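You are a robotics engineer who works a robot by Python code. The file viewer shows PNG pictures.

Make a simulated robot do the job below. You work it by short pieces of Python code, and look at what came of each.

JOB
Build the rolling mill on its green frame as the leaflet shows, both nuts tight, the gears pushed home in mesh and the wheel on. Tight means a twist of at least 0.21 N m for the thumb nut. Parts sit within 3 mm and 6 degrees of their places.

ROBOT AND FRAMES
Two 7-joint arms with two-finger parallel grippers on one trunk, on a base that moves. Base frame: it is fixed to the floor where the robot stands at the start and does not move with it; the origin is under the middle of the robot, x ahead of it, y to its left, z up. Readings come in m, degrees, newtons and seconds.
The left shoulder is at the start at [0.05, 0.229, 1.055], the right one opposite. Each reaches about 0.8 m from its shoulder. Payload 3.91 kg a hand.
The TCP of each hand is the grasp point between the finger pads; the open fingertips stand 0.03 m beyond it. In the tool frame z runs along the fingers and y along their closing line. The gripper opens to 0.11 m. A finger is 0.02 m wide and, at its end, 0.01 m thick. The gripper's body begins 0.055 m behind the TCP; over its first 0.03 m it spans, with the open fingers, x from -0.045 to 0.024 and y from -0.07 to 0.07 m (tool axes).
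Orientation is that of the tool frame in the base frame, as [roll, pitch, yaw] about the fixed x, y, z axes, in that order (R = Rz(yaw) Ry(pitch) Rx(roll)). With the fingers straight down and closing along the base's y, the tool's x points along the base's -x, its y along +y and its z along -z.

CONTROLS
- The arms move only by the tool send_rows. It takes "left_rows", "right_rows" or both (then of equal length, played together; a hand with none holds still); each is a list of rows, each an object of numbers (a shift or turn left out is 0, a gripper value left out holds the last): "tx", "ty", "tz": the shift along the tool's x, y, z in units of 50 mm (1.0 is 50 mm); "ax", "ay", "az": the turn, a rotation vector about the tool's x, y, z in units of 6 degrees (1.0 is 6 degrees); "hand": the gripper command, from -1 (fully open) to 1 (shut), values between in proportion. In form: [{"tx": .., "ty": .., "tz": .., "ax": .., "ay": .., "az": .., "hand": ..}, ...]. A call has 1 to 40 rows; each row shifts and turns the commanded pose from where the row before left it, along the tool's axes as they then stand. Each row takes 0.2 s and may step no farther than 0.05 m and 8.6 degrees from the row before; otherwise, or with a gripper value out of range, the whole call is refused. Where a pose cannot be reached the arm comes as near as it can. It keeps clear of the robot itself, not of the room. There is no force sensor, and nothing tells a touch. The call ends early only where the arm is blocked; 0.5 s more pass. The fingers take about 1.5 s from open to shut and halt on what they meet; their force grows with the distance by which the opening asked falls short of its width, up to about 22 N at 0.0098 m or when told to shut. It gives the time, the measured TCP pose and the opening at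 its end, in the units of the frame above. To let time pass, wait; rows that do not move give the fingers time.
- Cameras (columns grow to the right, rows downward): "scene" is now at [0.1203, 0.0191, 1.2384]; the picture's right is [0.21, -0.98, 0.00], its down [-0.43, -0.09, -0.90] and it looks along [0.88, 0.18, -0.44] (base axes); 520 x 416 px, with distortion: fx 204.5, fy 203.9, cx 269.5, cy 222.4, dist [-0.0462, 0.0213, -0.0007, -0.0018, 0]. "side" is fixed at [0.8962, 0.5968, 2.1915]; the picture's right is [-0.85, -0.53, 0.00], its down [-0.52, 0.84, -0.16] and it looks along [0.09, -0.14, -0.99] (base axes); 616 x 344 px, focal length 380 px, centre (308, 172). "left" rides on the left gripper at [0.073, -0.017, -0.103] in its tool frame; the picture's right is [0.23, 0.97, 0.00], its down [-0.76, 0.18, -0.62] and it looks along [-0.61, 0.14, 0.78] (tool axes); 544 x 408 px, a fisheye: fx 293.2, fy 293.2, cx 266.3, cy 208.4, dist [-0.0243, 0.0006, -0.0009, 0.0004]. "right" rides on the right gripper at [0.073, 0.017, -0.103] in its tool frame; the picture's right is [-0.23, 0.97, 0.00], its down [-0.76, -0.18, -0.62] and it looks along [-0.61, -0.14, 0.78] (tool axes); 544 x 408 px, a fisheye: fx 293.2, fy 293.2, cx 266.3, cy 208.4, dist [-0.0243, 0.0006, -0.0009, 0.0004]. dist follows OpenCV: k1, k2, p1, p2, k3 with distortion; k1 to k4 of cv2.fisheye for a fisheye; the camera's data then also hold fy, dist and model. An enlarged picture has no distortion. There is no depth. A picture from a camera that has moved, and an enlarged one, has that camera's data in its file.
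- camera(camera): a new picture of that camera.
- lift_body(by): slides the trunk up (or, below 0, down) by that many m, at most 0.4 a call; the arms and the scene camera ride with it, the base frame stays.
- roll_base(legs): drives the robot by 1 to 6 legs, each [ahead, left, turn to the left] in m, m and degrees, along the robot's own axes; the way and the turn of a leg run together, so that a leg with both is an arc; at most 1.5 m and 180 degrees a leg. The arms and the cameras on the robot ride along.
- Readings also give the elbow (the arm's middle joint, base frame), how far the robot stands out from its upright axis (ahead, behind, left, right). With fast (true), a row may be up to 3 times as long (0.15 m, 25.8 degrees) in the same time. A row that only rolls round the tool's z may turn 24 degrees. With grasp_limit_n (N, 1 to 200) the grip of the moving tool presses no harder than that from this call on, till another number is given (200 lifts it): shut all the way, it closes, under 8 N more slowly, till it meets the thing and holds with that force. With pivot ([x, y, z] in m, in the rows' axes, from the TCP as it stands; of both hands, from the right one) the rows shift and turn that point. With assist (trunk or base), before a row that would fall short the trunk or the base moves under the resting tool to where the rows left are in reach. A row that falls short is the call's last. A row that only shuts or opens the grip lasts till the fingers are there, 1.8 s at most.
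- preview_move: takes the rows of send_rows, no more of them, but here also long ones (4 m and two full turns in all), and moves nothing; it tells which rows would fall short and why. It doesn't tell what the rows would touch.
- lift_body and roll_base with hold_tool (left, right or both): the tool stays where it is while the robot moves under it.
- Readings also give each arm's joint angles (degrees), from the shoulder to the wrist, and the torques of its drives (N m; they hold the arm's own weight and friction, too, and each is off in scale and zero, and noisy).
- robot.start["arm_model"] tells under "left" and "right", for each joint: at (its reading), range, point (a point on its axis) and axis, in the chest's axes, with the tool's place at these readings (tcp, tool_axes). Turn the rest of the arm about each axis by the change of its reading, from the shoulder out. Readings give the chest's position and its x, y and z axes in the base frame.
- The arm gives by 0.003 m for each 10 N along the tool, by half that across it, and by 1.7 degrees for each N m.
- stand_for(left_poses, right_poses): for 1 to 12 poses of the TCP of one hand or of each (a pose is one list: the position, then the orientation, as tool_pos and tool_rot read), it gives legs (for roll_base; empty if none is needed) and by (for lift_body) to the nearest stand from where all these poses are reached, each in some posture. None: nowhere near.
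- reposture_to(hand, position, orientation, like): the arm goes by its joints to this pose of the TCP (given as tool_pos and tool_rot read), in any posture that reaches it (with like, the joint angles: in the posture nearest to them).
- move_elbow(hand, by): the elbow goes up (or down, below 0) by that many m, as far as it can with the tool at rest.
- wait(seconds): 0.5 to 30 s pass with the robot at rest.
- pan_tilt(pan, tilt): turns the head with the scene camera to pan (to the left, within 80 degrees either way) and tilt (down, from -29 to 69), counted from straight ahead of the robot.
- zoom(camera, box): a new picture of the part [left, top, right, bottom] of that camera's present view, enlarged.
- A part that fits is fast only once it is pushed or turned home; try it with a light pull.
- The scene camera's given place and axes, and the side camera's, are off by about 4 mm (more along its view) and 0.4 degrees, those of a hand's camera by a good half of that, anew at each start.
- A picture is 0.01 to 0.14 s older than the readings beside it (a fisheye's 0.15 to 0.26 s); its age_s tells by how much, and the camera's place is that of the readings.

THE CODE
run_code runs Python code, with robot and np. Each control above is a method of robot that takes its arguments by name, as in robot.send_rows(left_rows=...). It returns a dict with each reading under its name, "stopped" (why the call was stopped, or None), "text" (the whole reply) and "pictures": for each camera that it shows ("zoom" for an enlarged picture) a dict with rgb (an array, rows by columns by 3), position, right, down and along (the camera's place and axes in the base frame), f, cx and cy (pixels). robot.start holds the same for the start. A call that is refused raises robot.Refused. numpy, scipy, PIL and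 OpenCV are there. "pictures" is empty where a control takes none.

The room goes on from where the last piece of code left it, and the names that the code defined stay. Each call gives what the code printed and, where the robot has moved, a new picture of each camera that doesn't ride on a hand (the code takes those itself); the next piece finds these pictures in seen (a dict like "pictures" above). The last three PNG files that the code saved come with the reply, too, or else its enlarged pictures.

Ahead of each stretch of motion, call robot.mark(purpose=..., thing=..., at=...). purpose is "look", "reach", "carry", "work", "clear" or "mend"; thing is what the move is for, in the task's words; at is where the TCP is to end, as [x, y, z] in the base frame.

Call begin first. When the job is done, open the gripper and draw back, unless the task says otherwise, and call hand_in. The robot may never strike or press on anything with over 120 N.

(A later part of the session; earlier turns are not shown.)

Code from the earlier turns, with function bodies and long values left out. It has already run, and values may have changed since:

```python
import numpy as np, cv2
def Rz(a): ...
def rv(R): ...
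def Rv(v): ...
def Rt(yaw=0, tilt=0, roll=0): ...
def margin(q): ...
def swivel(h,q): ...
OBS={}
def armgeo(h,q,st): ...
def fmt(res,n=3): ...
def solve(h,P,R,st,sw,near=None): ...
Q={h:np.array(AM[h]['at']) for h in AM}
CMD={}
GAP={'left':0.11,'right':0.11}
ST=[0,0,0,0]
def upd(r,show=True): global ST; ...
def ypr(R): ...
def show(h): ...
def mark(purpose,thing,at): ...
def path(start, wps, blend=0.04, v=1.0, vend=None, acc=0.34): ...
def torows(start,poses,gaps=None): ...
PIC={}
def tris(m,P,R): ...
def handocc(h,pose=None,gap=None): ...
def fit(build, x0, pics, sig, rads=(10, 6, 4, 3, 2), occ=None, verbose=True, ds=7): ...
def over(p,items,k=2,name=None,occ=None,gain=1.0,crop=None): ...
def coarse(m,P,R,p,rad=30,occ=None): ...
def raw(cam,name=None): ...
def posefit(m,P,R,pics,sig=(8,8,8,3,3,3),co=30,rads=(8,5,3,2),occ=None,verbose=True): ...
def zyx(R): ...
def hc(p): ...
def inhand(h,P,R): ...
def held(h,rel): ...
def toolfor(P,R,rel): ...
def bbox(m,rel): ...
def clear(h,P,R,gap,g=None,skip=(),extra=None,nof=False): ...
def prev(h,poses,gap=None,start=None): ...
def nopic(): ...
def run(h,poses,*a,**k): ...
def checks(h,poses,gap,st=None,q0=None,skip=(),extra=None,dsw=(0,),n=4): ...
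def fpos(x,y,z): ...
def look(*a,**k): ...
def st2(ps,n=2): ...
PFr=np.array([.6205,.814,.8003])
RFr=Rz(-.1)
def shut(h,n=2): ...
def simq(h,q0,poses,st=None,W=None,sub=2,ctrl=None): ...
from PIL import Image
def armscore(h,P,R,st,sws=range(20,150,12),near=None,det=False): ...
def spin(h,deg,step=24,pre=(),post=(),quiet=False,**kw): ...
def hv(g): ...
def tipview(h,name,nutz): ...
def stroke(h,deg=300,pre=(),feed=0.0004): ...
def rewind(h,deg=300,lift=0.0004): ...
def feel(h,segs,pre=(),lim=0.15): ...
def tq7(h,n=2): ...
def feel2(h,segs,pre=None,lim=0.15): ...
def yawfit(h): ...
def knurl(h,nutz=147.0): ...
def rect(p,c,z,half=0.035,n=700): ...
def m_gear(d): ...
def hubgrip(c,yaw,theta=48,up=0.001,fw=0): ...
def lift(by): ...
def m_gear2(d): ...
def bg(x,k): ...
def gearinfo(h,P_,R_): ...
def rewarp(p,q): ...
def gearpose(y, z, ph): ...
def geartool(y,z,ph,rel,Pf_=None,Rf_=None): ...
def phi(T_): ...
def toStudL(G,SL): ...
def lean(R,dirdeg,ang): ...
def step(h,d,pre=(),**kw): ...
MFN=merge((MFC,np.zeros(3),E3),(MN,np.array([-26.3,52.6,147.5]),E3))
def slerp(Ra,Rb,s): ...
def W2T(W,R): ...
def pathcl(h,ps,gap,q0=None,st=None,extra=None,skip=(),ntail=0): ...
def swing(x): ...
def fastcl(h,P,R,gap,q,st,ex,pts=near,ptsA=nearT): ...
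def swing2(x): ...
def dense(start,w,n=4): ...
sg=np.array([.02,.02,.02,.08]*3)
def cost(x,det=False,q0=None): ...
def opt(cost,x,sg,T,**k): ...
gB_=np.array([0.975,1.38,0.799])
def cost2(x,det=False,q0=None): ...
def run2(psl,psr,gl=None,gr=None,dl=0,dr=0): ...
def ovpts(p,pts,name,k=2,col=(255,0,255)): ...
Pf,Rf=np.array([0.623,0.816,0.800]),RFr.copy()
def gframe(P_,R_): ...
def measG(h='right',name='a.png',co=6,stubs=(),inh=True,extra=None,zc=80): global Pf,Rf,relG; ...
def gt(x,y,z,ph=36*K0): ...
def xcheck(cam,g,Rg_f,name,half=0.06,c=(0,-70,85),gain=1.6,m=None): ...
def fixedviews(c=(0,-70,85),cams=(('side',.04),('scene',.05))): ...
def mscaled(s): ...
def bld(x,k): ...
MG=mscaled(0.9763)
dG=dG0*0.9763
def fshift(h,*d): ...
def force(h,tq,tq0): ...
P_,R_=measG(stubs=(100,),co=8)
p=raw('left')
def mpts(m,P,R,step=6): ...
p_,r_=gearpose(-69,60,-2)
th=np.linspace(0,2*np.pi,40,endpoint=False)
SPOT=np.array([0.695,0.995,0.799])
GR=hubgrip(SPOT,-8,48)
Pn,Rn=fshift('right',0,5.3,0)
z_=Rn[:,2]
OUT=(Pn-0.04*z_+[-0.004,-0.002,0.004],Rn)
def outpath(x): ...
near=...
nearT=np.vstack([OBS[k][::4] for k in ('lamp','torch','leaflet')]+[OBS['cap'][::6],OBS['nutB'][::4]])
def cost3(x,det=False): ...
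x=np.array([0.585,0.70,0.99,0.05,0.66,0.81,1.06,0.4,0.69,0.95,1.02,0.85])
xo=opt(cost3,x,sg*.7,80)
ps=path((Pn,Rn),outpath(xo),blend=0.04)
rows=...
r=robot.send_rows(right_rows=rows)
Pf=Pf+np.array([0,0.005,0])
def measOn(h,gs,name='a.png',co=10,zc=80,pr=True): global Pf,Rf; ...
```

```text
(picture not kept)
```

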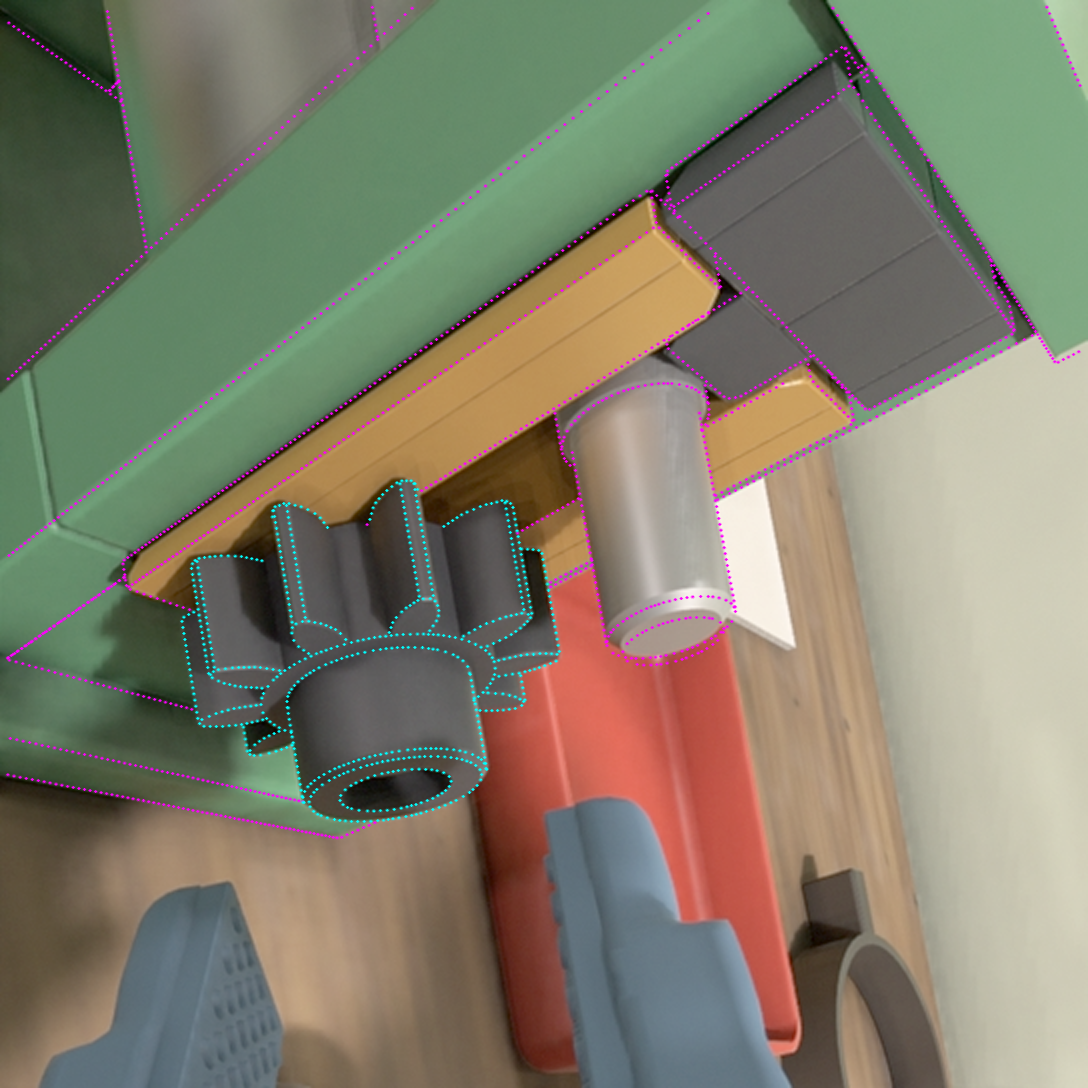

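```python
p=hc(look('left',gB_+[0,0,.012],0.04)); PIC['gB1']=p
best=None
for ph in range(0,36,6):
    P1=gB_+coarse(MG,gB_,Rz(ph),p,20,None)
    x=fit(lambda x,k:(MG,P1+x[:3]*1e-3,Rz(ph+x[3])),np.zeros(4),[p],(4,4,4,8),(8,5,3,2),None,True); print(ph,P1+x[:3]*1e-3,(ph+x[3])%36)
    if ph==0 or True: best=(P1+x[:3]*1e-3,(ph+x[3])%36)
ps_=hc(look('left',(0.875,1.395,0.85),0.055)); PIC['st4b']=ps_
over(p,[(MG,best[0],Rz(best[1]))],2,'a.png',gain=2)
ovpts(ps_,OBS['stone4'],'b.png'); ovpts(hc(PIC['st4a']),OBS['stone4'],'c.png')
```

```text
fit [-3.24 -0.35  4.42 -2.7 ] 
 sd [0.69 0.09 0.92 0.46] ['n170 med0.58']
0 [0.9712 1.3799 0.8025] 33.29573216528549
fit [-3.51 -0.1   4.66  3.24] 
 sd [0.78 0.09 1.04 0.34] ['n181 med0.63']
6 [0.971  1.38   0.8028] 9.244790116094547
fit [-3.45 -0.09  4.6  -2.62] 
 sd [0.78 0.09 1.05 0.33] ['n180 med0.59']
12 [0.971  1.38   0.8027] 9.375836339863586
fit [-3.03 -0.12  4.03  5.1 ] 
 sd [0.7  0.09 0.94 0.39] ['n173 med0.60']
18 [0.9715 1.3799 0.8022] 23.10465807285223
fit [-2.14  0.19  2.77  3.12] 
 sd [0.51 0.06 0.7  0.14] ['n292 med0.40']
24 [0.9724 1.38   0.8009] 27.124706063328087
fit [-1.93 -0.77  2.85 -2.87] 
 sd [0.51 0.06 0.7  0.14] ['n292 med0.40']
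30 [0.9724 1.38   0.8009] 27.127732993119608
at 394 s; pictures: a.png, b.png, c.png
```

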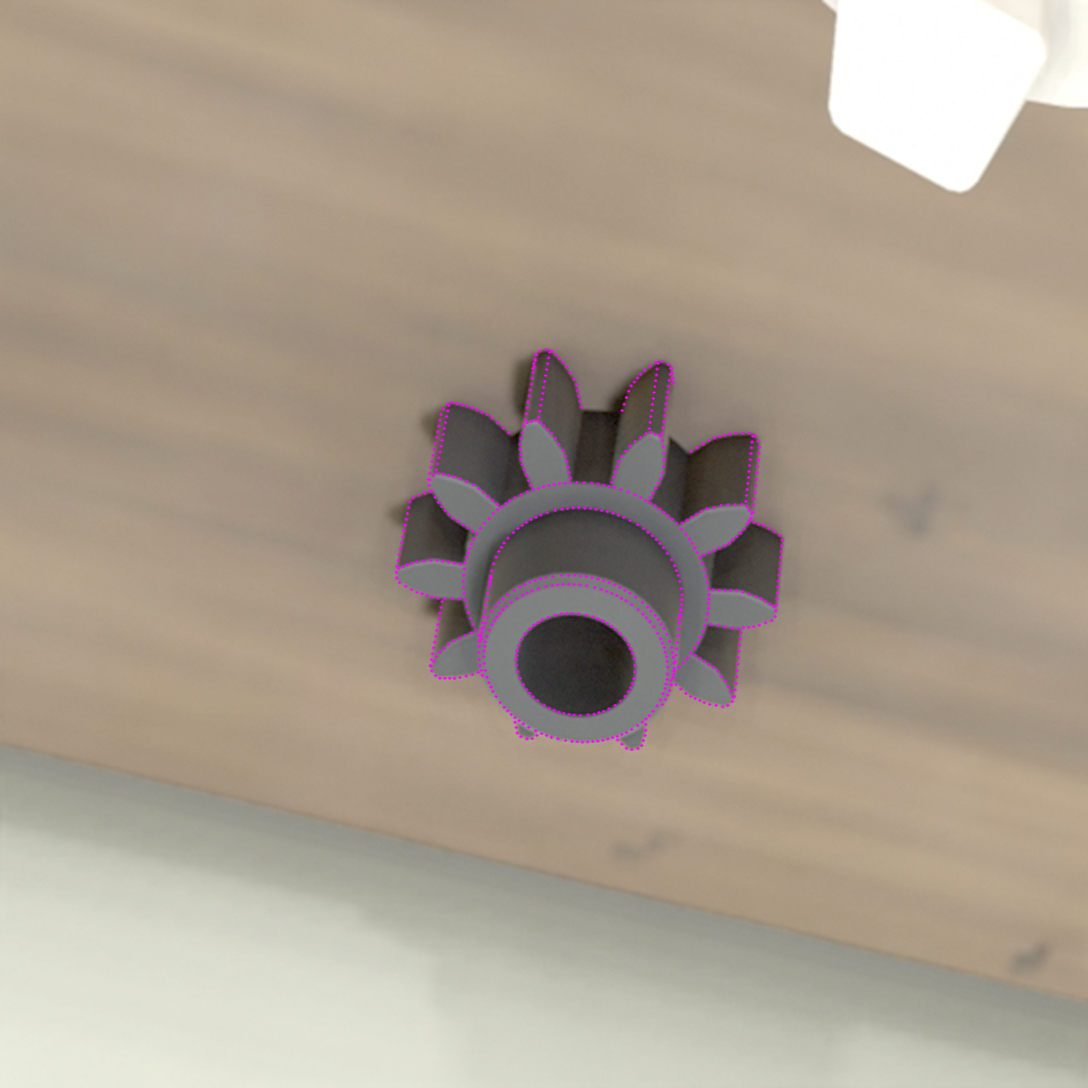

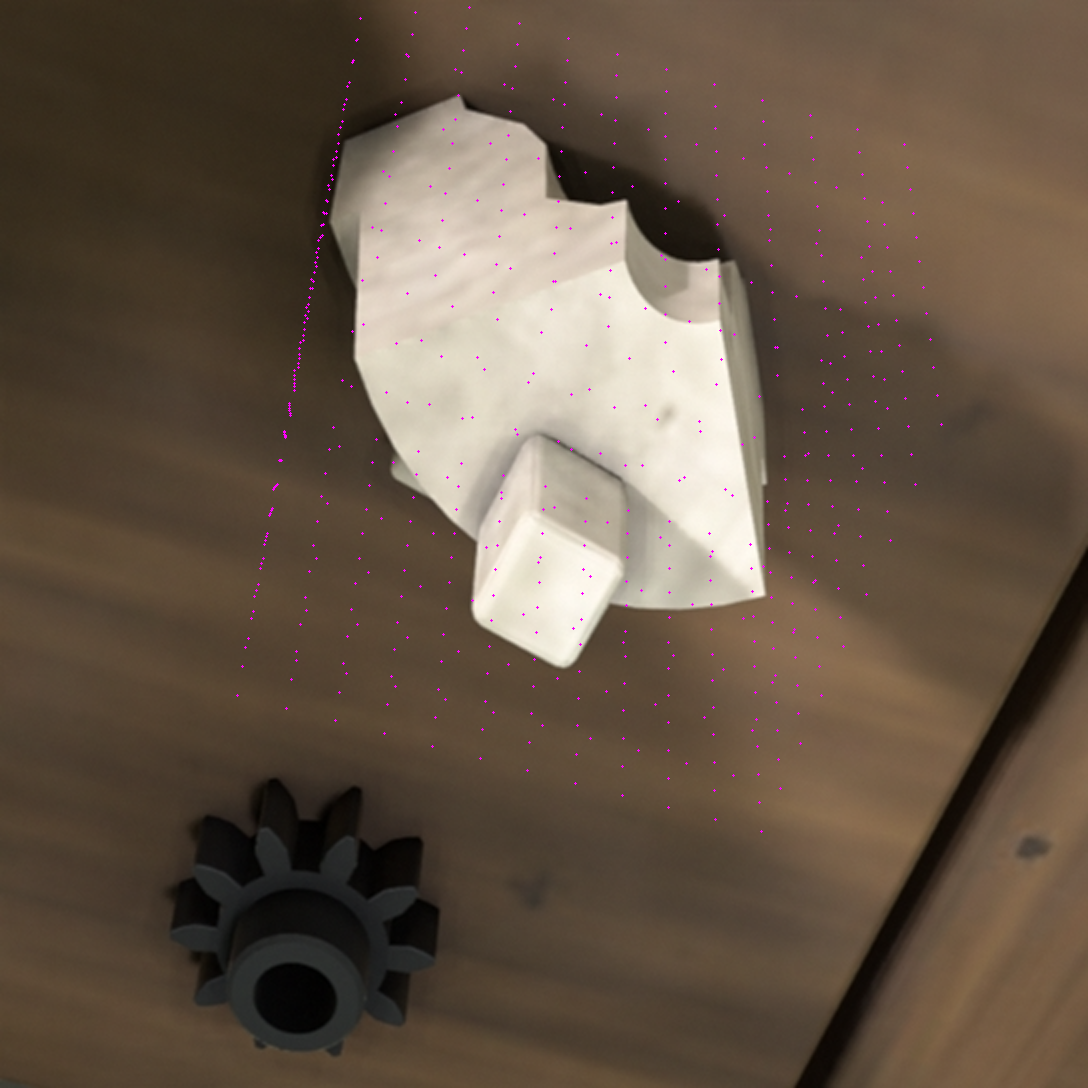

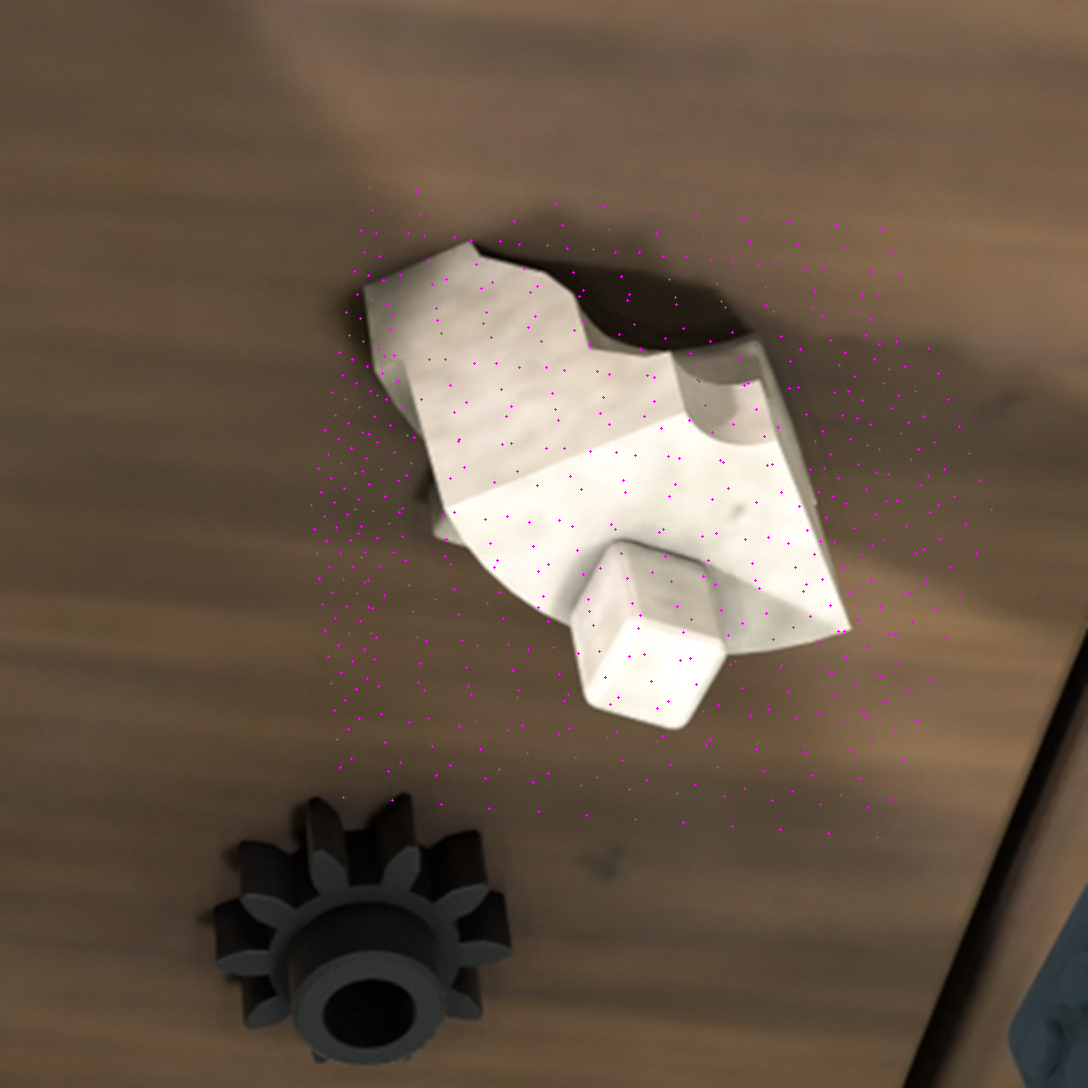

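```python
gB_=np.array([0.9724,1.380,0.8009]); phB=27.1
pa=PIC['st4b']; pb=hc(PIC['st4a'])
def tri2(*obs):
    A=np.zeros((3,3)); b=np.zeros(3)
    for p,uv in obs:
        d=p['along']+p['right']*(uv[0]-p['cx'])/p['f']+p['down']*(uv[1]-p['cy'])/p['f']; d=d/np.linalg.norm(d); Mx=np.eye(3)-np.outer(d,d); A+=Mx; b+=Mx@p['position']
    return np.linalg.solve(A,b)
SP=[]
for a,b in (((530,512),(637,617)),((622,565),(725,648)),((565,667),(680,728)),((473,610),(587,700)),((765,595),(850,628)),((626,262),(684,412)),((355,355),(445,510)),((720,322),(775,440)),((460,96),(470,242)),((345,141),(365,288))):
    X=tri2((pa,np.array(a)/2),(pb,np.array(b)/2)); SP.append(X); print(X)
```

```text
[0.8636 1.3913 0.8751]
[0.8663 1.4029 0.8758]
[0.8793 1.4004 0.8752]
[0.8749 1.3876 0.8769]
[0.876  1.4249 0.8545]
[0.846  1.396  0.8556]
[0.8605 1.3688 0.8592]
[0.8493 1.4082 0.8549]
[0.8559 1.3768 0.7982]
[0.8635 1.3635 0.7994]
at 394 s; pictures: none, as the robot has not moved
```

```python
def grid(lo,hi,s=0.005):
    a=[np.linspace(l,h,max(2,int((h-l)/s)+1)) for l,h in zip(lo,hi)]; G=np.stack(np.meshgrid(*a,indexing='ij'),-1).reshape(-1,3)
    return G[(np.isclose(G,lo)|np.isclose(G,hi)).any(1)]
OBS['stone4']=np.vstack([grid((.842,1.362,.801),(.892,1.427,.86),.007),grid((.862,1.386,.86),(.881,1.404,.877),.004)])
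for yw,th in ((5,28),(8,30),(10,30),(12,32)):
    G=hubgrip(gB_,yw,th); ps=path(CMD['left'],[(G[0]+[-0.012,-0.002,0.05],G[1]),G],blend=0.03); print(yw,th); checks('left',ps,0.044,skip=('table',),n=6)
G=hubgrip(gB_,8,30); print(prev('left',path(CMD['left'],[(G[0]+[-0.012,-0.002,0.05],G[1]),G],blend=0.03)))
```

```text
5 28
  rows 9 sw [ 96  97 100 102 104 105 105 104 103 103] margin 26 err 0.0000 qend [ 62  35 -92  28  91 -33   8]
   dsw 0 cam@8/stone4 22, f-@8/wall 43, wrist@7/leaflet 53, cam@8/star 70, body@2/strut 154
8 30
  rows 9 sw [ 96  97 100 102 104 106 106 106 105 105] margin 31 err 0.0000 qend [ 62  37 -95  33  85 -31  19]
   dsw 0 cam@8/stone4 18, f-@8/wall 42, wrist@8/leaflet 47, cam@8/star 67, body@3/strut 145
10 30
  rows 9 sw [ 96  97 100 102 104 106 106 106 105 105] margin 32 err 0.0000 qend [ 63  37 -95  34  83 -31  24]
   dsw 0 cam@8/stone4 20, f-@8/wall 40, wrist@8/leaflet 44, cam@8/star 69, body@3/strut 144
12 32
  rows 9 sw [ 96  98 100 102 105 106 107 107 107 107] margin 35 err 0.0000 qend [ 63  38 -97  37  76 -29  33]
   dsw 0 cam@8/stone4 19, f-@8/wall 40, wrist@8/leaflet 40, cam@8/star 67, body@3/strut 143
every row is in reach
at 394 s; pictures: scene, side
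```

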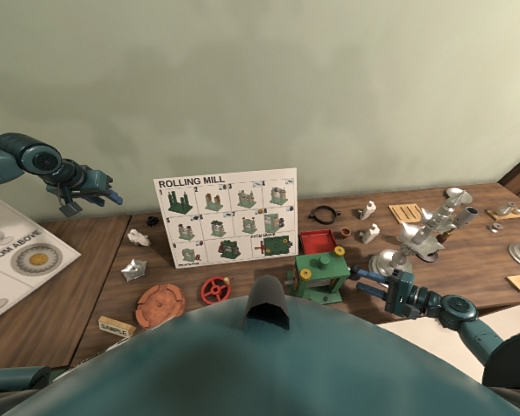

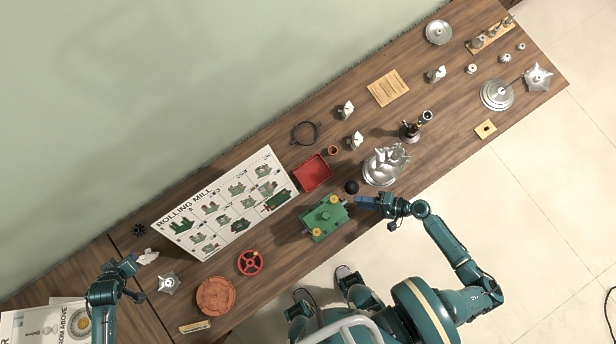

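```python
G=hubgrip(gB_,10,30,up=0.0015,fw=-0.002); mark('reach','gear',G[0])
ps=path(CMD['left'],[(G[0]+[-0.012,-0.002,0.065],G[1]),(G[0]+[-0.001,0,0.02],G[1])],blend=0.03,v=0.8)
r=run('left',st2(ps),gap=0.042)
def measB(h,P0,ph0,name='a.png',co=15,sz=3):
    p=hc(look(h,P0+[0,0,.012],0.042)); P1=P0+coarse(MG,P0,Rz(ph0),p,co,None) if co else P0
    x=fit(lambda x,k:(MG,P1+x[:3]*1e-3,Rv(np.radians([x[4],x[5],0]))@Rz(ph0+x[3])),np.zeros(6),[p],(4,4,sz,5,.7,.7),(8,5,3,2),handocc(h,CMD[h],GAP[h]),True)
    P_,R_=P1+x[:3]*1e-3,Rv(np.radians([x[4],x[5],0]))@Rz(ph0+x[3]); print('gear',P_,ph0+x[3]); gearinfo(h,P_,R_)
    over(p,[(MG,P_,R_)],2,name,gain=2); return P_,R_,ph0+x[3]
P_,R_,phB=measB('left',gB_,phB)
```

```text
t 396.3 stand [ 0.2798  1.0019  1.2821 -7.5   ]
left P [0.963  1.3816 0.8641] yaw,tilt,roll [10.3 29.9 -0.1] gap 0.0408 q [ 64.4  40.9 -95.2  40.8  77.9 -33.3  29.1] sw 105 | meas-cmd mm [ 0.3  3.2 -2.2] deg [-0.1   0.08  0.25]
   torq [16.11, 3.3, 3.55, -0.03, -0.22, 0.35, 0.1]
fit [ 0.66  0.26 -0.64 -0.11  0.1   0.37] 
 sd [0.2  0.09 0.15 0.16 0.18 0.21] ['n345 med0.50']
gear [0.9732 1.3805 0.8007] 26.990668219556355
  finger corner in gear: height over teeth 21.67  along/across [-4.04 -0.13]
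at 396 s; pictures: scene, side, a.png
```

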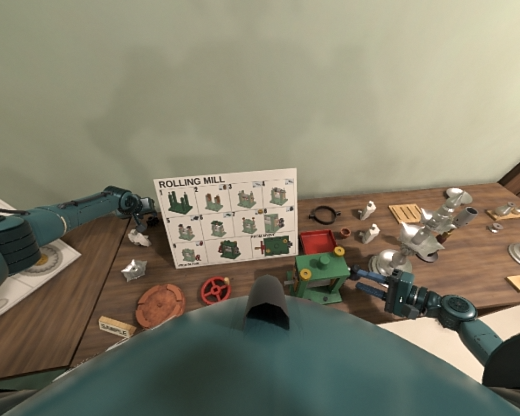

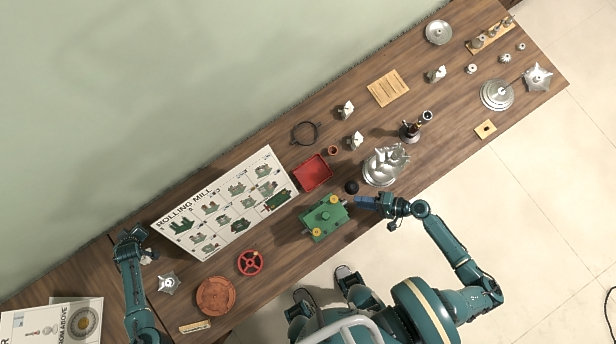

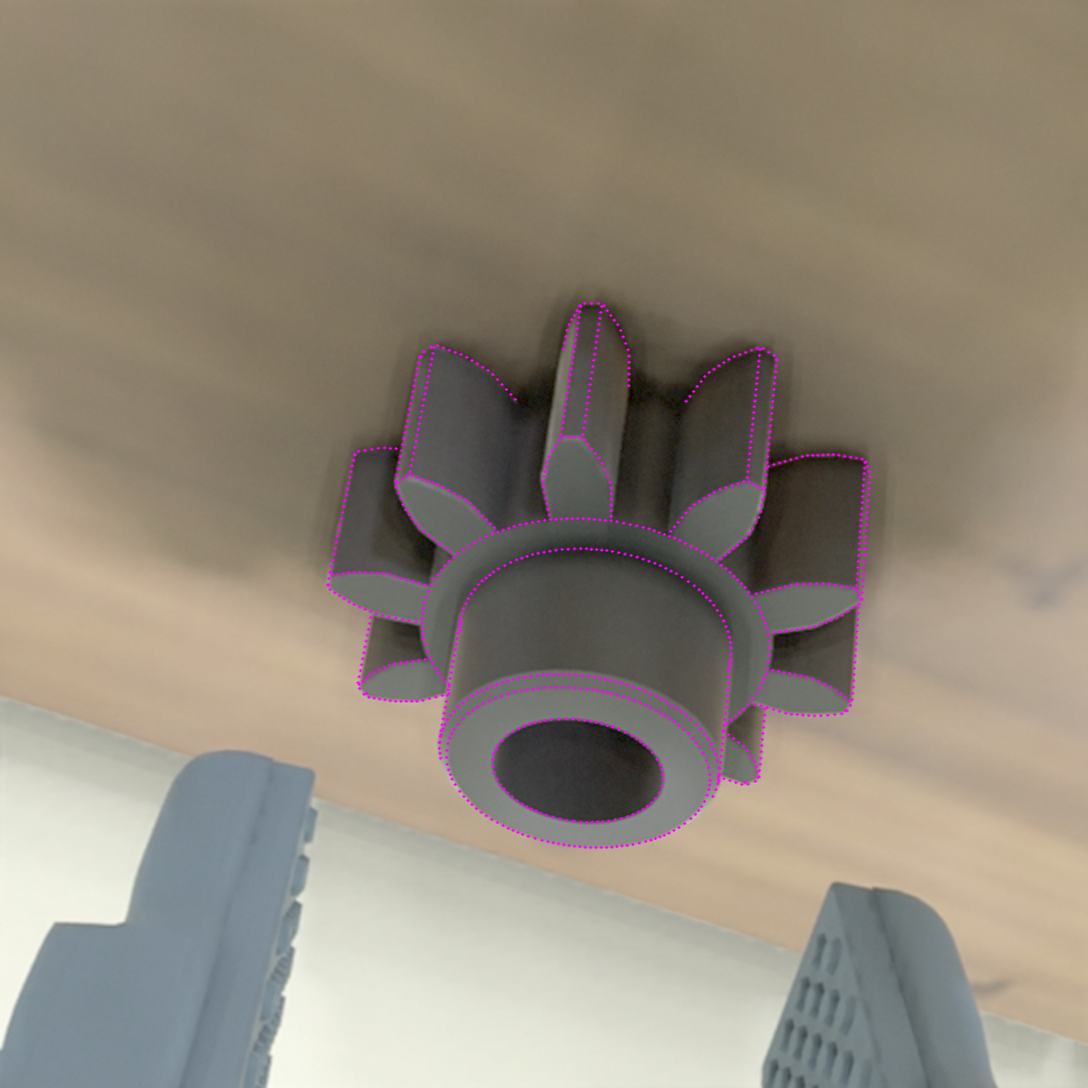

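```python
gB_=P_.copy(); G=hubgrip(gB_,10,30,up=0.002,fw=-0.002)
r=run('left',st2(path(CMD['left'],[G],v=0.4),1)); r=shut('left')
P_,R_,phB=measB('left',gB_,phB,co=0); relB=inhand('left',P_,R_)
```

```text
t 397.2 stand [ 0.2799  1.0018  1.2821 -7.5   ]
left P [0.9642 1.3843 0.846 ] yaw,tilt,roll [10.4 30.   0. ] gap 0.0408 q [ 61.7  36.6 -92.7  32.7  81.7 -31.6  22.6] sw 103 | meas-cmd mm [-0.1  5.3 -0.6] deg [ 0.  -0.   0.4]
   torq [15.57, 3.99, 3.17, -0.39, -0.19, 0.51, 0.09]
left P [0.9642 1.3841 0.8462] yaw,tilt,roll [10.4 30.   0. ] gap 0.0236 q [ 61.7  36.7 -92.7  32.8  81.6 -31.6  22.7] sw 103 | meas-cmd mm [-0.2  5.1 -0.4] deg [ 0.  -0.   0.4]
   torq [14.94, 3.41, 2.5, -0.78, -0.09, 0.37, 0.03]
fit [-1.31  0.14  0.01  0.34  0.21 -0.14] 
 sd [0.22 0.1  0.21 0.23 0.23 0.36] ['n199 med0.47']
gear [0.9718 1.3807 0.8007] 27.328169000713096
  finger corner in gear: height over teeth 2.00  along/across [-0.68 -0.32]
at 398 s; pictures: scene, side, a.png
```

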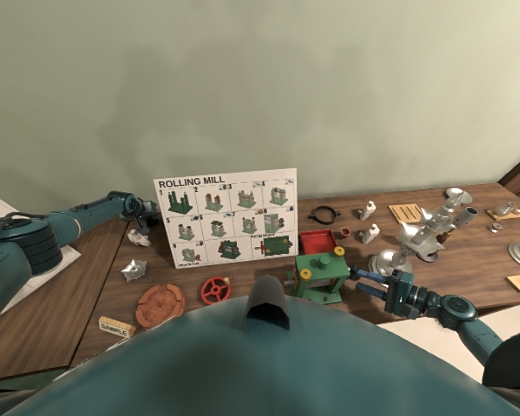

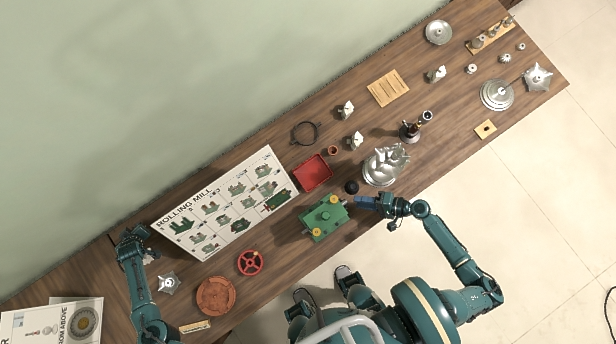

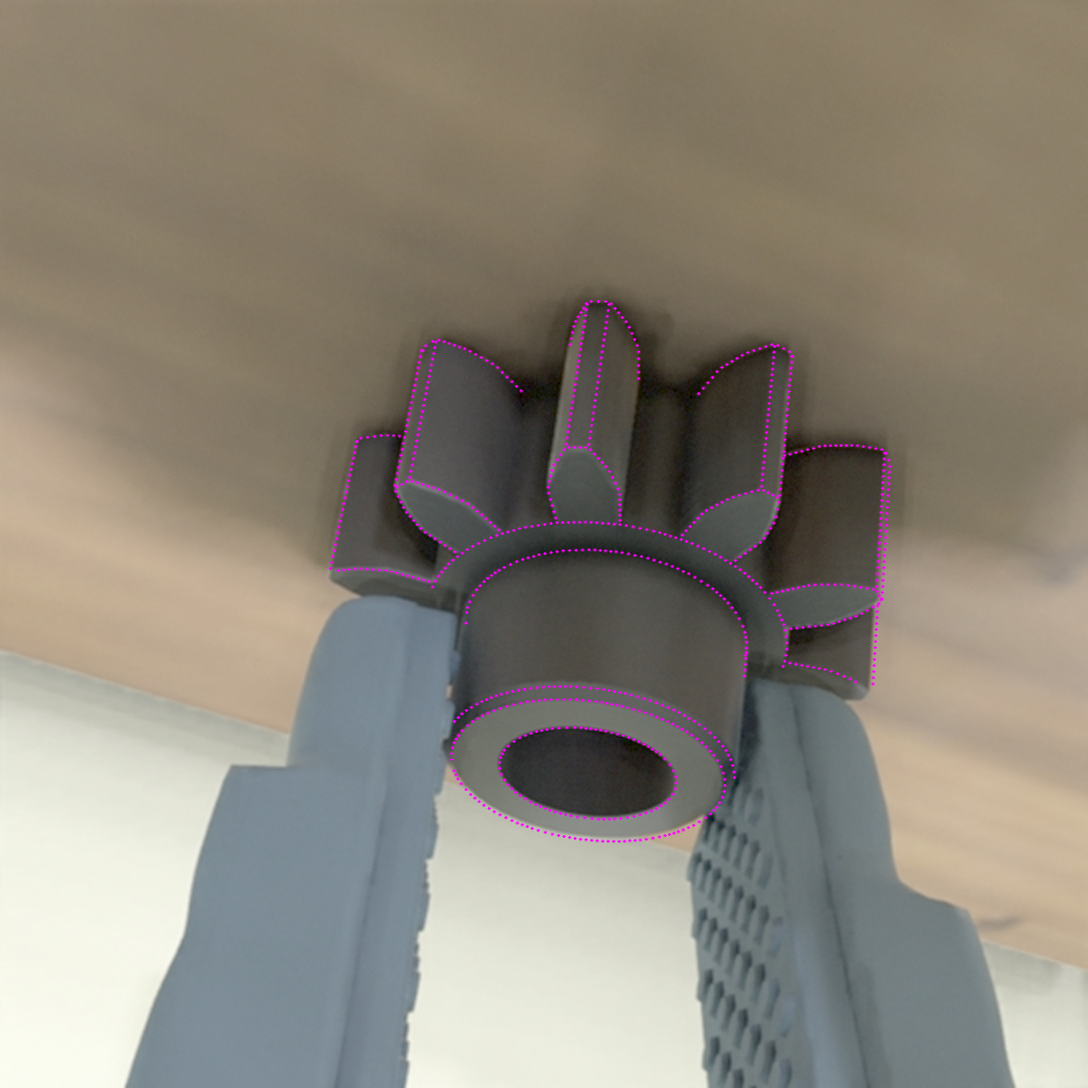

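```python
a_=np.linspace(0,2*np.pi,48,endpoint=False)
hubp=np.vstack([np.c_[dG[7]*np.cos(a_),dG[7]*np.sin(a_),np.full(48,z_)] for z_ in np.linspace(13.5,26.3,7)])*1e-3
p_,r_=gearpose(-68.8,60,0); OBS['gearA']=np.vstack([mpts(MG,PFr+RFr@p_,RFr@r_),hubp@(RFr@r_).T+PFr+RFr@p_])
def relfor(yaw,ph,fw=-0.001,up=0.002,th=48):
    G=hubgrip(SPOT,yaw,th,up,fw); return G[1].T@(SPOT-G[0]),G[1].T@Rz(ph)
for ph in range(-8,28,4):
    rel=relfor(-8,ph)
    for k_ in range(10):
        T=geartool(-100,100,18+36*k_,rel)
        if 38<phi(T)<70:
            T2=geartool(-69,100,18+36*k_,rel); q=solve('right',*T,ST,68,Q['right'])
            print(ph,k_,phi(T),np.round(q),fmt(clear('right',*T,.0236,armgeo('right',q,ST),('rollsin','gearA')),3),'| home',fmt(clear('right',*T2,.0236,None,('rollsin',)),3),'| open',fmt(clear('right',*T2,.029,None,('rollsin',)),1))
```

```text
-8 6 54.1 [-23.  45.   3. 103. 109. -47.  33.] box/lamp 4, f-/bell 40, f-/bushes 48 | home f-/gearA 5, f-/bushes 17, f+/blockR 17 | open f-/gearA 3
-4 6 50.1 [-22.  46.   2. 103. 105. -49.  40.] box/lamp 1, f-/bell 41, f-/bushes 48 | home f-/gearA 6, f-/bushes 17, f+/blockR 17 | open f-/gearA 4
0 6 46.1 [-21.  47.   2. 104. 103. -50.  46.] box/lamp -2, f-/bell 43, f+/bushes 48 | home f-/gearA 6, f+/bushes 17, f+/blockR 17 | open f-/gearA 6
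4 6 42.1 [-19.  48.   1. 104. 100. -52.  52.] box/lamp -4, f-/bell 44, f-/bushes 48 | home f-/gearA 7, wrist/lamp 15, f-/bushes 17 | open f-/gearA 7
8 6 38.1 [-17.  49.  -1. 104.  98. -55.  57.] box/lamp -6, f-/bell 45, f-/bushes 48 | home f-/gearA 9, wrist/lamp 11, f-/bushes 17 | open f-/gearA 8
16 7 66.0 [-25.  41.   3.  99. 121. -46.  11.] box/lamp 16, f-/bell 38, f-/bushes 48 | home f-/gearA 3, f-/bushes 17, f+/blockR 17 | open f-/gearA 2
20 7 62.0 [-25.  42.   3. 100. 117. -46.  18.] box/lamp 12, f-/bell 38, f-/bushes 48 | home f-/gearA 3, f-/bushes 17, f+/blockR 17 | open f-/gearA 2
24 7 58.0 [-24.  43.   3. 102. 113. -46.  26.] box/lamp 7, f-/bell 39, f+/bushes 48 | home f-/gearA 4, f+/bushes 17, f+/blockR 17 | open f-/gearA 2
at 398 s; pictures: none, as the robot has not moved
```

```python
Lp=OBS['lamp']
for z_ in np.arange(.80,1.17,.02):
    s=(Lp[:,2]>=z_)&(Lp[:,2]<z_+.02); print('%.2f:%.0f'%(z_,1000*np.hypot(Lp[s,0]-.64,Lp[s,1]-.543).max()) if s.any() else '',end=' ')
print()
for ph in (16,10,4,-2):
    rel=relfor(-8,ph); T=geartool(-99,100,18+36*7,rel); T2=geartool(-69,100,18+36*7,rel); q=solve('right',*T,ST,68,Q['right'])
    print(ph,phi(T),np.round(q),fmt(clear('right',*T,.0236,armgeo('right',q,ST),('rollsin','gearA')),3),'| home',fmt(clear('right',*T2,.0236,None,('rollsin',)),3),'| open',fmt(clear('right',*T2,.030,None,('rollsin',)),2), 'rot',round(np.degrees(np.linalg.norm(rv(T[1].T@GR[1])))))
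```

```text
0.80:66 0.82:60 0.84:48 0.86:52 0.88:22 0.90:21 0.92:21 0.94:34 0.96:55 0.98:62 1.00:18 1.02:28 1.04:48 1.06:28 1.08:17 1.10:17 1.12:16 1.14:8 1.16:0 
16 66.0 [-25.  41.   3.  99. 121. -46.  11.] box/lamp 17, f-/bell 38, f-/bushes 47 | home f-/gearA 3, f-/bushes 17, f+/blockR 17 | open f-/gearA 1, f-/bushes 17 rot 91
10 72.0 [-25.  40.   2.  97. 128. -46.  -1.] box/lamp 24, f-/bell 37, f-/bushes 47 | home f-/gearA 3, f-/bushes 17, f+/blockR 17 | open f-/gearA 1, f-/bushes 17 rot 90
4 78.0 [-24.  39.   1.  94. 135. -48. -12.] box/lamp 31, f-/bell 37, f+/blockR 47 | home f-/gearA 3, f+/blockR 17, f-/bushes 17 | open f-/gearA 2, f+/blockR 17 rot 90
-2 84.0 [-23.  38.   0.  91. 141. -51. -22.] mot/lamp 30, f-/bell 37, f+/blockR 47 | home f-/gearA 2, f+/blockR 17, f-/bushes 18 | open f-/gearA 2, f+/blockR 17 rot 90
at 398 s; pictures: none, as the robot has not moved
```

```python
exB=bbox(MG,relB)
TS=toolfor(np.array([SPOT[0],SPOT[1],0.8005]),Rz(7),relB); print(TS[0],ypr(TS[1]))
P0,R0=CMD['left']
wl_=[(P0+[-0.004,0,0.06],R0),(np.array([0.87,1.38,0.975]),Rt(6,30)),(np.array([0.72,1.32,0.975]),Rt(0,30)),(np.array([0.675,1.14,0.955]),Rt(-7,30)),(TS[0]+[0,0,0.06],TS[1]),(TS[0]+[0,0,0.012],TS[1])]
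ps=path(CMD['left'],wl_,blend=0.04,v=0.8)
checks('left',ps,.0236,extra=exB,skip=('table',),n=8)
for i in (4,6,8,10,12,14,16,18): 
    if i<len(ps): print(i,ps[i][0],fmt(clear('left',*ps[i],.0236,None,('table',),exB),2))
```

```text
[0.6876 0.9961 0.8464] [-10.22  29.82  -0.21]
  rows 24 sw [106 150 143 127  14 -22 -24] margin 0 err 0.3321 qend [   6  -23  -17   84  157   97 -172]
   dsw 0 part@19/wheel 19, part@4/stone4 27, part@23/leaflet 29, part@0/wall 33, flange@22/cap 45, wrist@22/nutB 47, flange@22/frame 49, body@23/rollsin 50
4 [0.9154 1.3795 0.9406] part/stone4 27, box/leaflet 48
6 [0.8742 1.3781 0.9685] part/stone4 40, body/leaflet 53
8 [0.8073 1.3549 0.975 ] part/leaflet 65, part/stone4 67
10 [0.7415 1.3268 0.9748] part/leaflet 64, part/star 96
12 [0.7067 1.2669 0.9691] part/leaflet 61, part/terra 92
14 [0.6895 1.1978 0.9614] part/leaflet 72, part/terra 89
16 [0.6771 1.1284 0.9503] part/wheel 53, part/leaflet 78
18 [0.681  1.0713 0.9318] part/wheel 20, part/leaflet 66
at 398 s; pictures: none, as the robot has not moved
```

```python
qs=simq('left',Q['left'],ps)
for q,p_ in zip(qs,ps): print(np.round(q),p_[0].round(3),round(swivel('left',q)),armgeo('left',q,ST)['E'].round(2))
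for sw in (30,50,70,90):
    q=solve('left',*TS,ST,sw); print(sw,np.round(q),fmt(clear('left',*TS,.0236,armgeo('left',q,ST),('table',)),3))
```

```text
[ 70.  31. -99.  20.  89. -64.   5.] [0.964 1.379 0.854] 106 [0.63 1.33 1.18]
[ 70.  30. -92.  20.  99. -68.  -6.] [0.962 1.379 0.876] 99 [0.64 1.33 1.19]
[ 73.  31. -94.  20.  97. -69.  -3.] [0.952 1.379 0.909] 100 [0.64 1.33 1.2 ]
[  77.   48. -100.   52.  112.  -37.   -3.] [0.934 1.379 0.927] 105 [0.6  1.41 1.23]
[  64.   53. -135.   50.   15.    1.   99.] [0.915 1.379 0.941] 150 [0.56 1.44 1.18]
[ 117.   76. -139.   96.  149.  -35.  -40.] [0.897 1.38  0.955] 111 [0.48 1.51 1.31]
[  80.   44. -141.   31.  156.  -32.  -25.] [0.874 1.378 0.968] 146 [0.61 1.4  1.22]
[  82.   42. -141.   35.  151.  -27.  -17.] [0.841 1.368 0.975] 145 [0.62 1.39 1.23]
[  84.   48. -141.   46.  150.  -22.  -21.] [0.807 1.355 0.975] 143 [0.6  1.41 1.24]
[  87.   57. -144.   61.  156.  -13.  -34.] [0.774 1.342 0.975] 142 [0.57 1.45 1.26]
[  78.   80. -141.   98.  156.   18.  -53.] [0.742 1.327 0.975] 141 [0.46 1.51 1.25]
[  73.   94. -140.  127.  158.   35.  -72.] [0.718 1.301 0.973] 138 [0.38 1.53 1.27]
[ -41.  136.   33.  142.  158.  -17. -160.] [0.707 1.267 0.969] 127 [0.55 1.41 1.44]
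[ -21.   51.  -43.  133.  164.   63. -107.] [0.698 1.232 0.965] 55 [0.33 1.46 1.09]
[ -25.   50.  -47.  138.  156.   72. -107.] [0.689 1.198 0.961] 35 [0.31 1.46 1.08]
[ -27.   45.  -51.  140.  150.   77. -111.] [0.681 1.163 0.957] 8 [0.29 1.44 1.07]
[ -20.   39.  -51.  142.  160.   82. -120.] [0.677 1.128 0.95 ] 14 [0.31 1.42 1.04]
[ -16.   28.  -53.  134.  161.   90. -127.] [0.679 1.099 0.941] 5 [0.31 1.36 1.01]
[  -8.   16.  -46.  132.  164.   99. -140.] [0.681 1.071 0.932] 7 [0.34 1.29 0.98]
[ -11.   -5.  -43.  118.  161.  101. -152.] [0.683 1.044 0.923] -14 [0.31 1.19 0.98]
[   0.  -23.  -29.  103.  158.  109. -169.] [0.686 1.017 0.913] -22 [0.36 1.09 1.  ]
[   7.  -22.  -24.   92.  164.  104. -170.] [0.688 0.997 0.888] -19 [0.39 1.09 1.  ]
[   5.  -23.  -17.   84.  155.   97. -172.] [0.688 0.996 0.866] -25 [0.38 1.09 1.  ]
[   6.  -23.  -17.   84.  157.   97. -172.] [0.688 0.996 0.858] -24 [0.39 1.09 1.  ]
30 [ 16.  17. -56. 102. -26. -60.  54.] body/wheel 20, f+/leaflet 40, body/rollsin 45
50 [ 30.  23. -74. 102. -21. -66.  71.] body/wheel 20, f+/leaflet 40, body/rollsin 45
70 [ 47.  25. -94. 102. -15. -71.  87.] body/wheel 20, f+/leaflet 40, body/rollsin 45
90 [  63.   21. -113.  102.   -7.  -74.  103.] body/wheel 20, f+/leaflet 40, body/rollsin 45
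at 398 s; pictures: none, as the robot has not moved
```

```python
R0=np.diag([-1.,1,-1]); print(Rt(80,48), np.abs(Rt(10,30)-CMD['left'][1]).max())
Pa_,Ra_=CMD['left']
wl_=[(Pa_+[-0.004,0,0.07],Ra_),(np.array([0.87,1.38,0.975]),Rt(6,30)),(np.array([0.735,1.32,0.97]),Rt(0,30)),(np.array([0.685,1.14,0.965]),Rt(-7,30)),(TS[0]+[0,0,0.085],TS[1]),(TS[0]+[0,0,0.012],TS[1])]
ps=path(CMD['left'],wl_,blend=0.04,v=0.8)
checks('left',ps,.0236,extra=exB,skip=('table',),n=8); qs=simq('left',Q['left'],ps); print(np.round(qs[::3]))
print(prev('left',ps))
```

```text
[[-0.1162 -0.9848  0.129 ]
 [-0.659   0.1736  0.7319]
 [-0.7431  0.     -0.6691]] 0.0
  rows 22 sw [104 103 102 103  97  88  82  81  81] margin 13 err 0.0000 qend [  57   24 -104  104   22  -74   96]
   dsw 0 cam@0/stone4 27, part@21/leaflet 29, body@21/wheel 31, part@0/wall 33, body@21/rollsin 50, body@19/cap 66, body@20/blockL 66, body@20/bushes 66
[[  63.   38.  -94.   36.   80.  -32.   26.]
 [  73.   56.  -98.   67.   68.  -41.   42.]
 [  75.   74.  -99.   99.   56.  -47.   53.]
 [  72.   81. -101.  121.   41.  -51.   67.]
 [  69.   68. -101.  130.   32.  -65.   82.]
 [  67.   48. -101.  128.   29.  -78.   91.]
 [  63.   27. -101.  114.   28.  -81.   94.]
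 [  57.   24. -104.  104.   22.  -74.   96.]]
every row is in reach
at 398 s; pictures: scene, side
```

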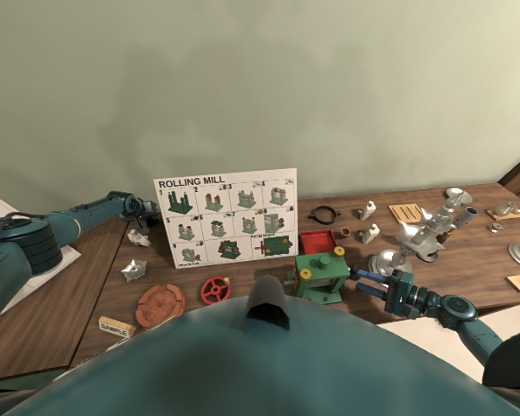

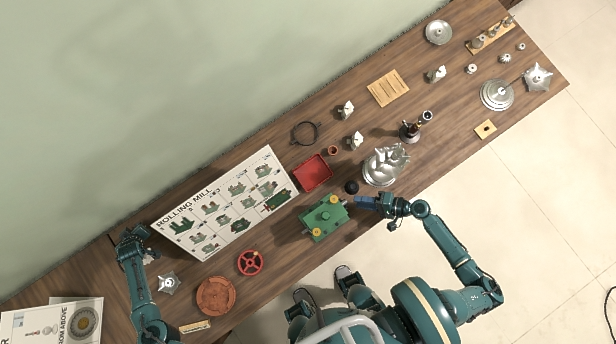

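```python
mark('carry','gear',TS[0]); r=run('left',st2(ps))
Pg,Rg=held('left',relB); P_,R_,ph_=measB('left',Pg,zyx(Rg)[0],co=0); print(zyx(R_)); 
p=raw('left'); Image.fromarray(p['rgb']).resize((1088,816),Image.LANCZOS).save('b.png')
```

```text
t 403.3 stand [ 0.2812  1.0031  1.2817 -7.5   ]
left P [0.6918 0.9971 0.8576] yaw,tilt,roll [-9.8 30.  -0.4] gap 0.0236 q [  58.1   23.7 -104.8  103.4   22.1  -73.5   96.6] sw 82 | meas-cmd mm [ 4.2  0.9 -0.8] deg [-0.19 -0.15  0.33]
   torq [12.33, -0.04, 5.2, 3.75, -0.52, -0.1, -0.04]
fit [-0.01  0.01 -0.12 -0.16  0.09  0.04] 
 sd [0.23 0.08 0.2  0.23 0.23 0.28] ['n231 med0.45']
gear [0.695  0.995  0.8124] 6.841774847485893
  finger corner in gear: height over teeth 2.11  along/across [-0.69 -0.31]
[6.84 0.03 0.09]
at 403 s; pictures: scene, side, a.png, b.png
```

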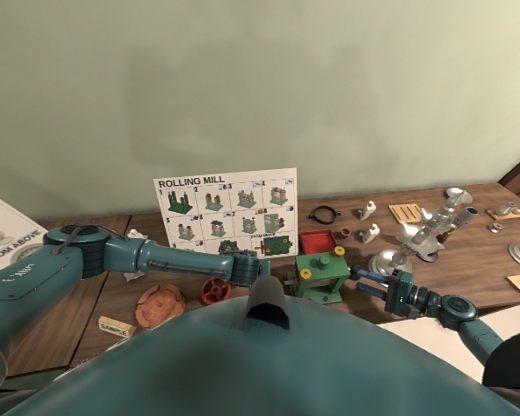

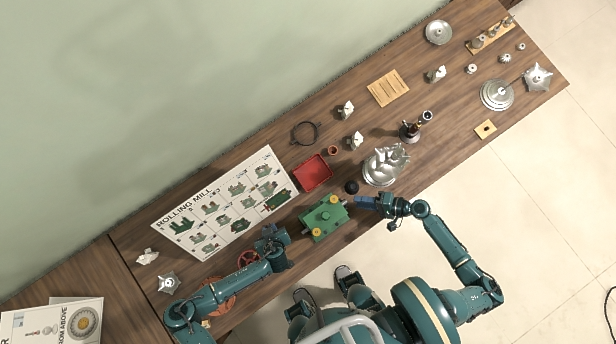

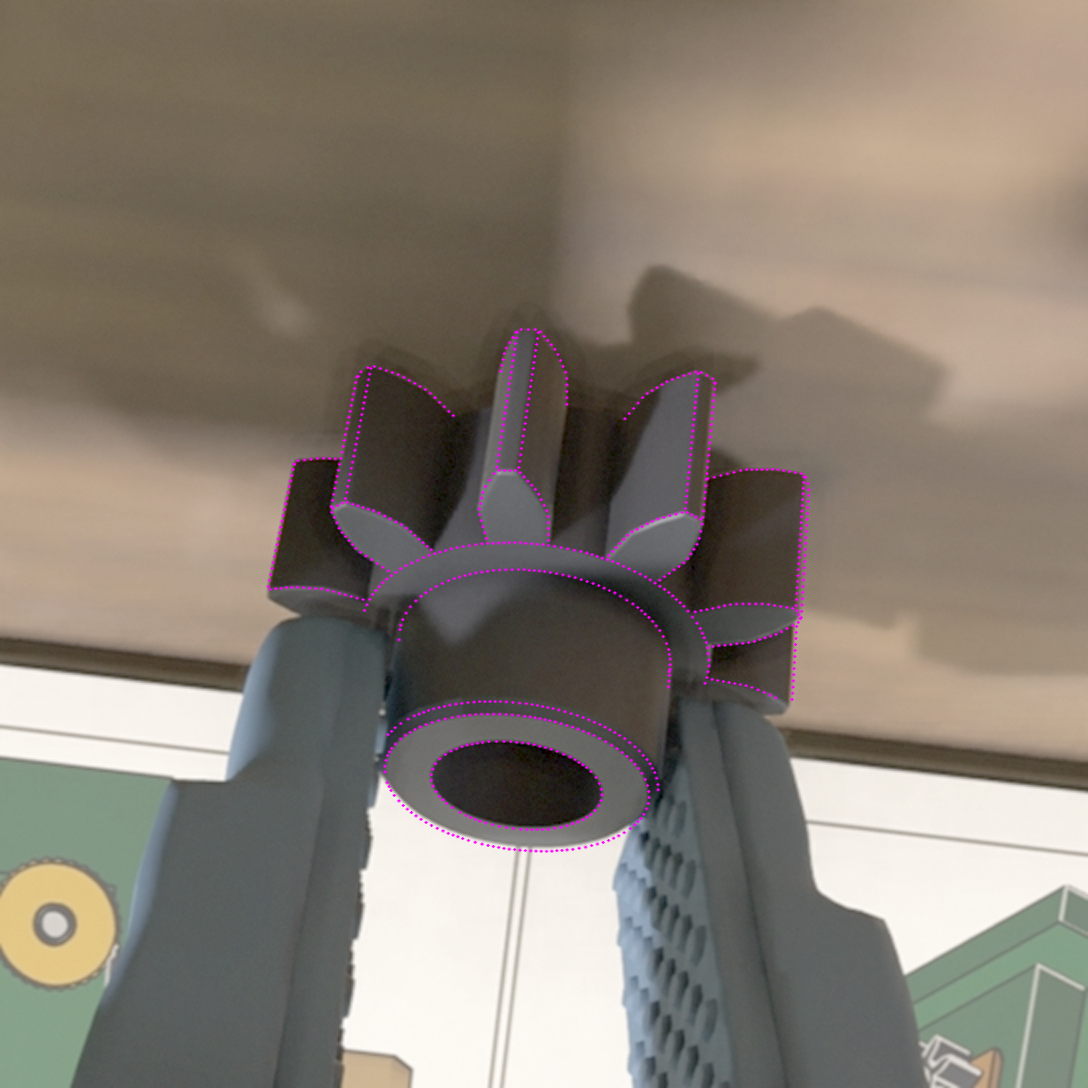

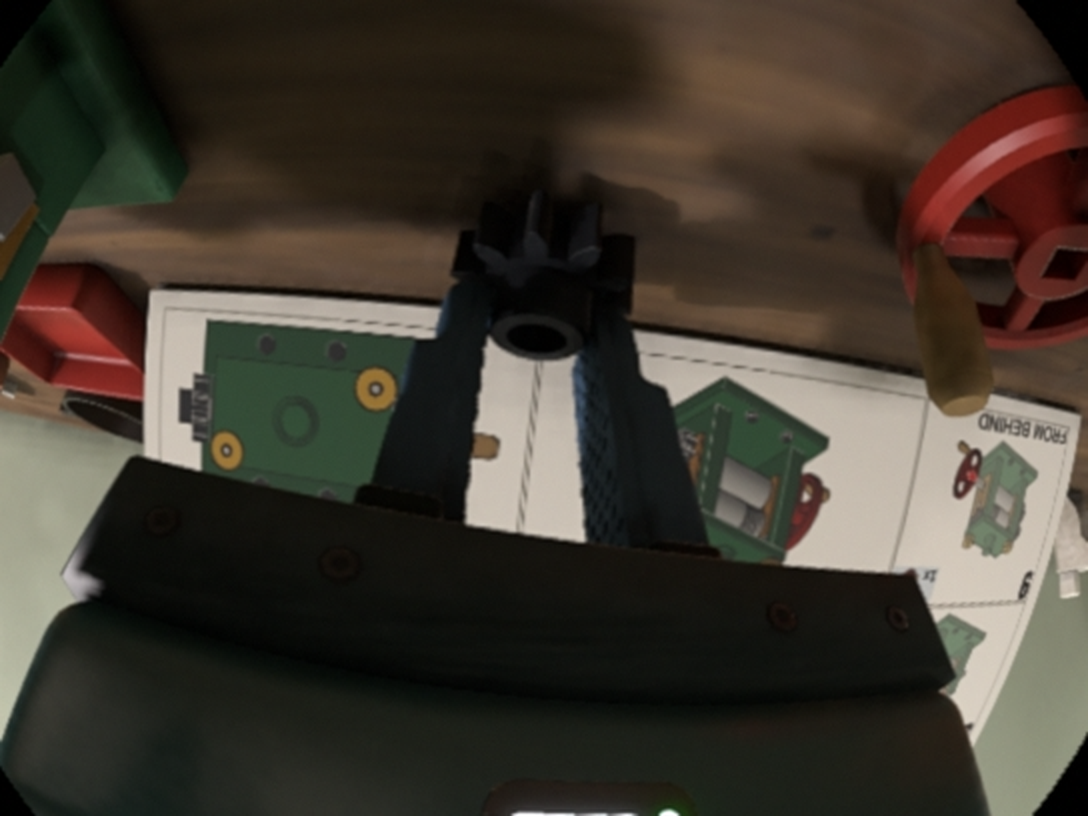

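```python
p=look('left',(0.645,1.10,0.83),0.05); PIC['wh1']=p; over(hc(p),[],2,'a.png',gain=1.8)
z=robot.zoom(camera='left',box=[440,185,544,300])['pictures']['zoom']['rgb']; z=np.clip(z[::-1,::-1]*1.5,0,255).astype('uint8'); Image.fromarray(z).resize((z.shape[1]*2,z.shape[0]*2),Image.LANCZOS).save('b.png')
over(hc(PIC['wheel0']) if 'cmd' in PIC['wheel0'] and PIC['wheel0']['cam'] in('left','right') else PIC['wheel0'],[],2,'c.png',gain=1.3); print(PIC['wheel0']['cam'])
```

```text
left
at 403 s; pictures: a.png, b.png, c.png
```

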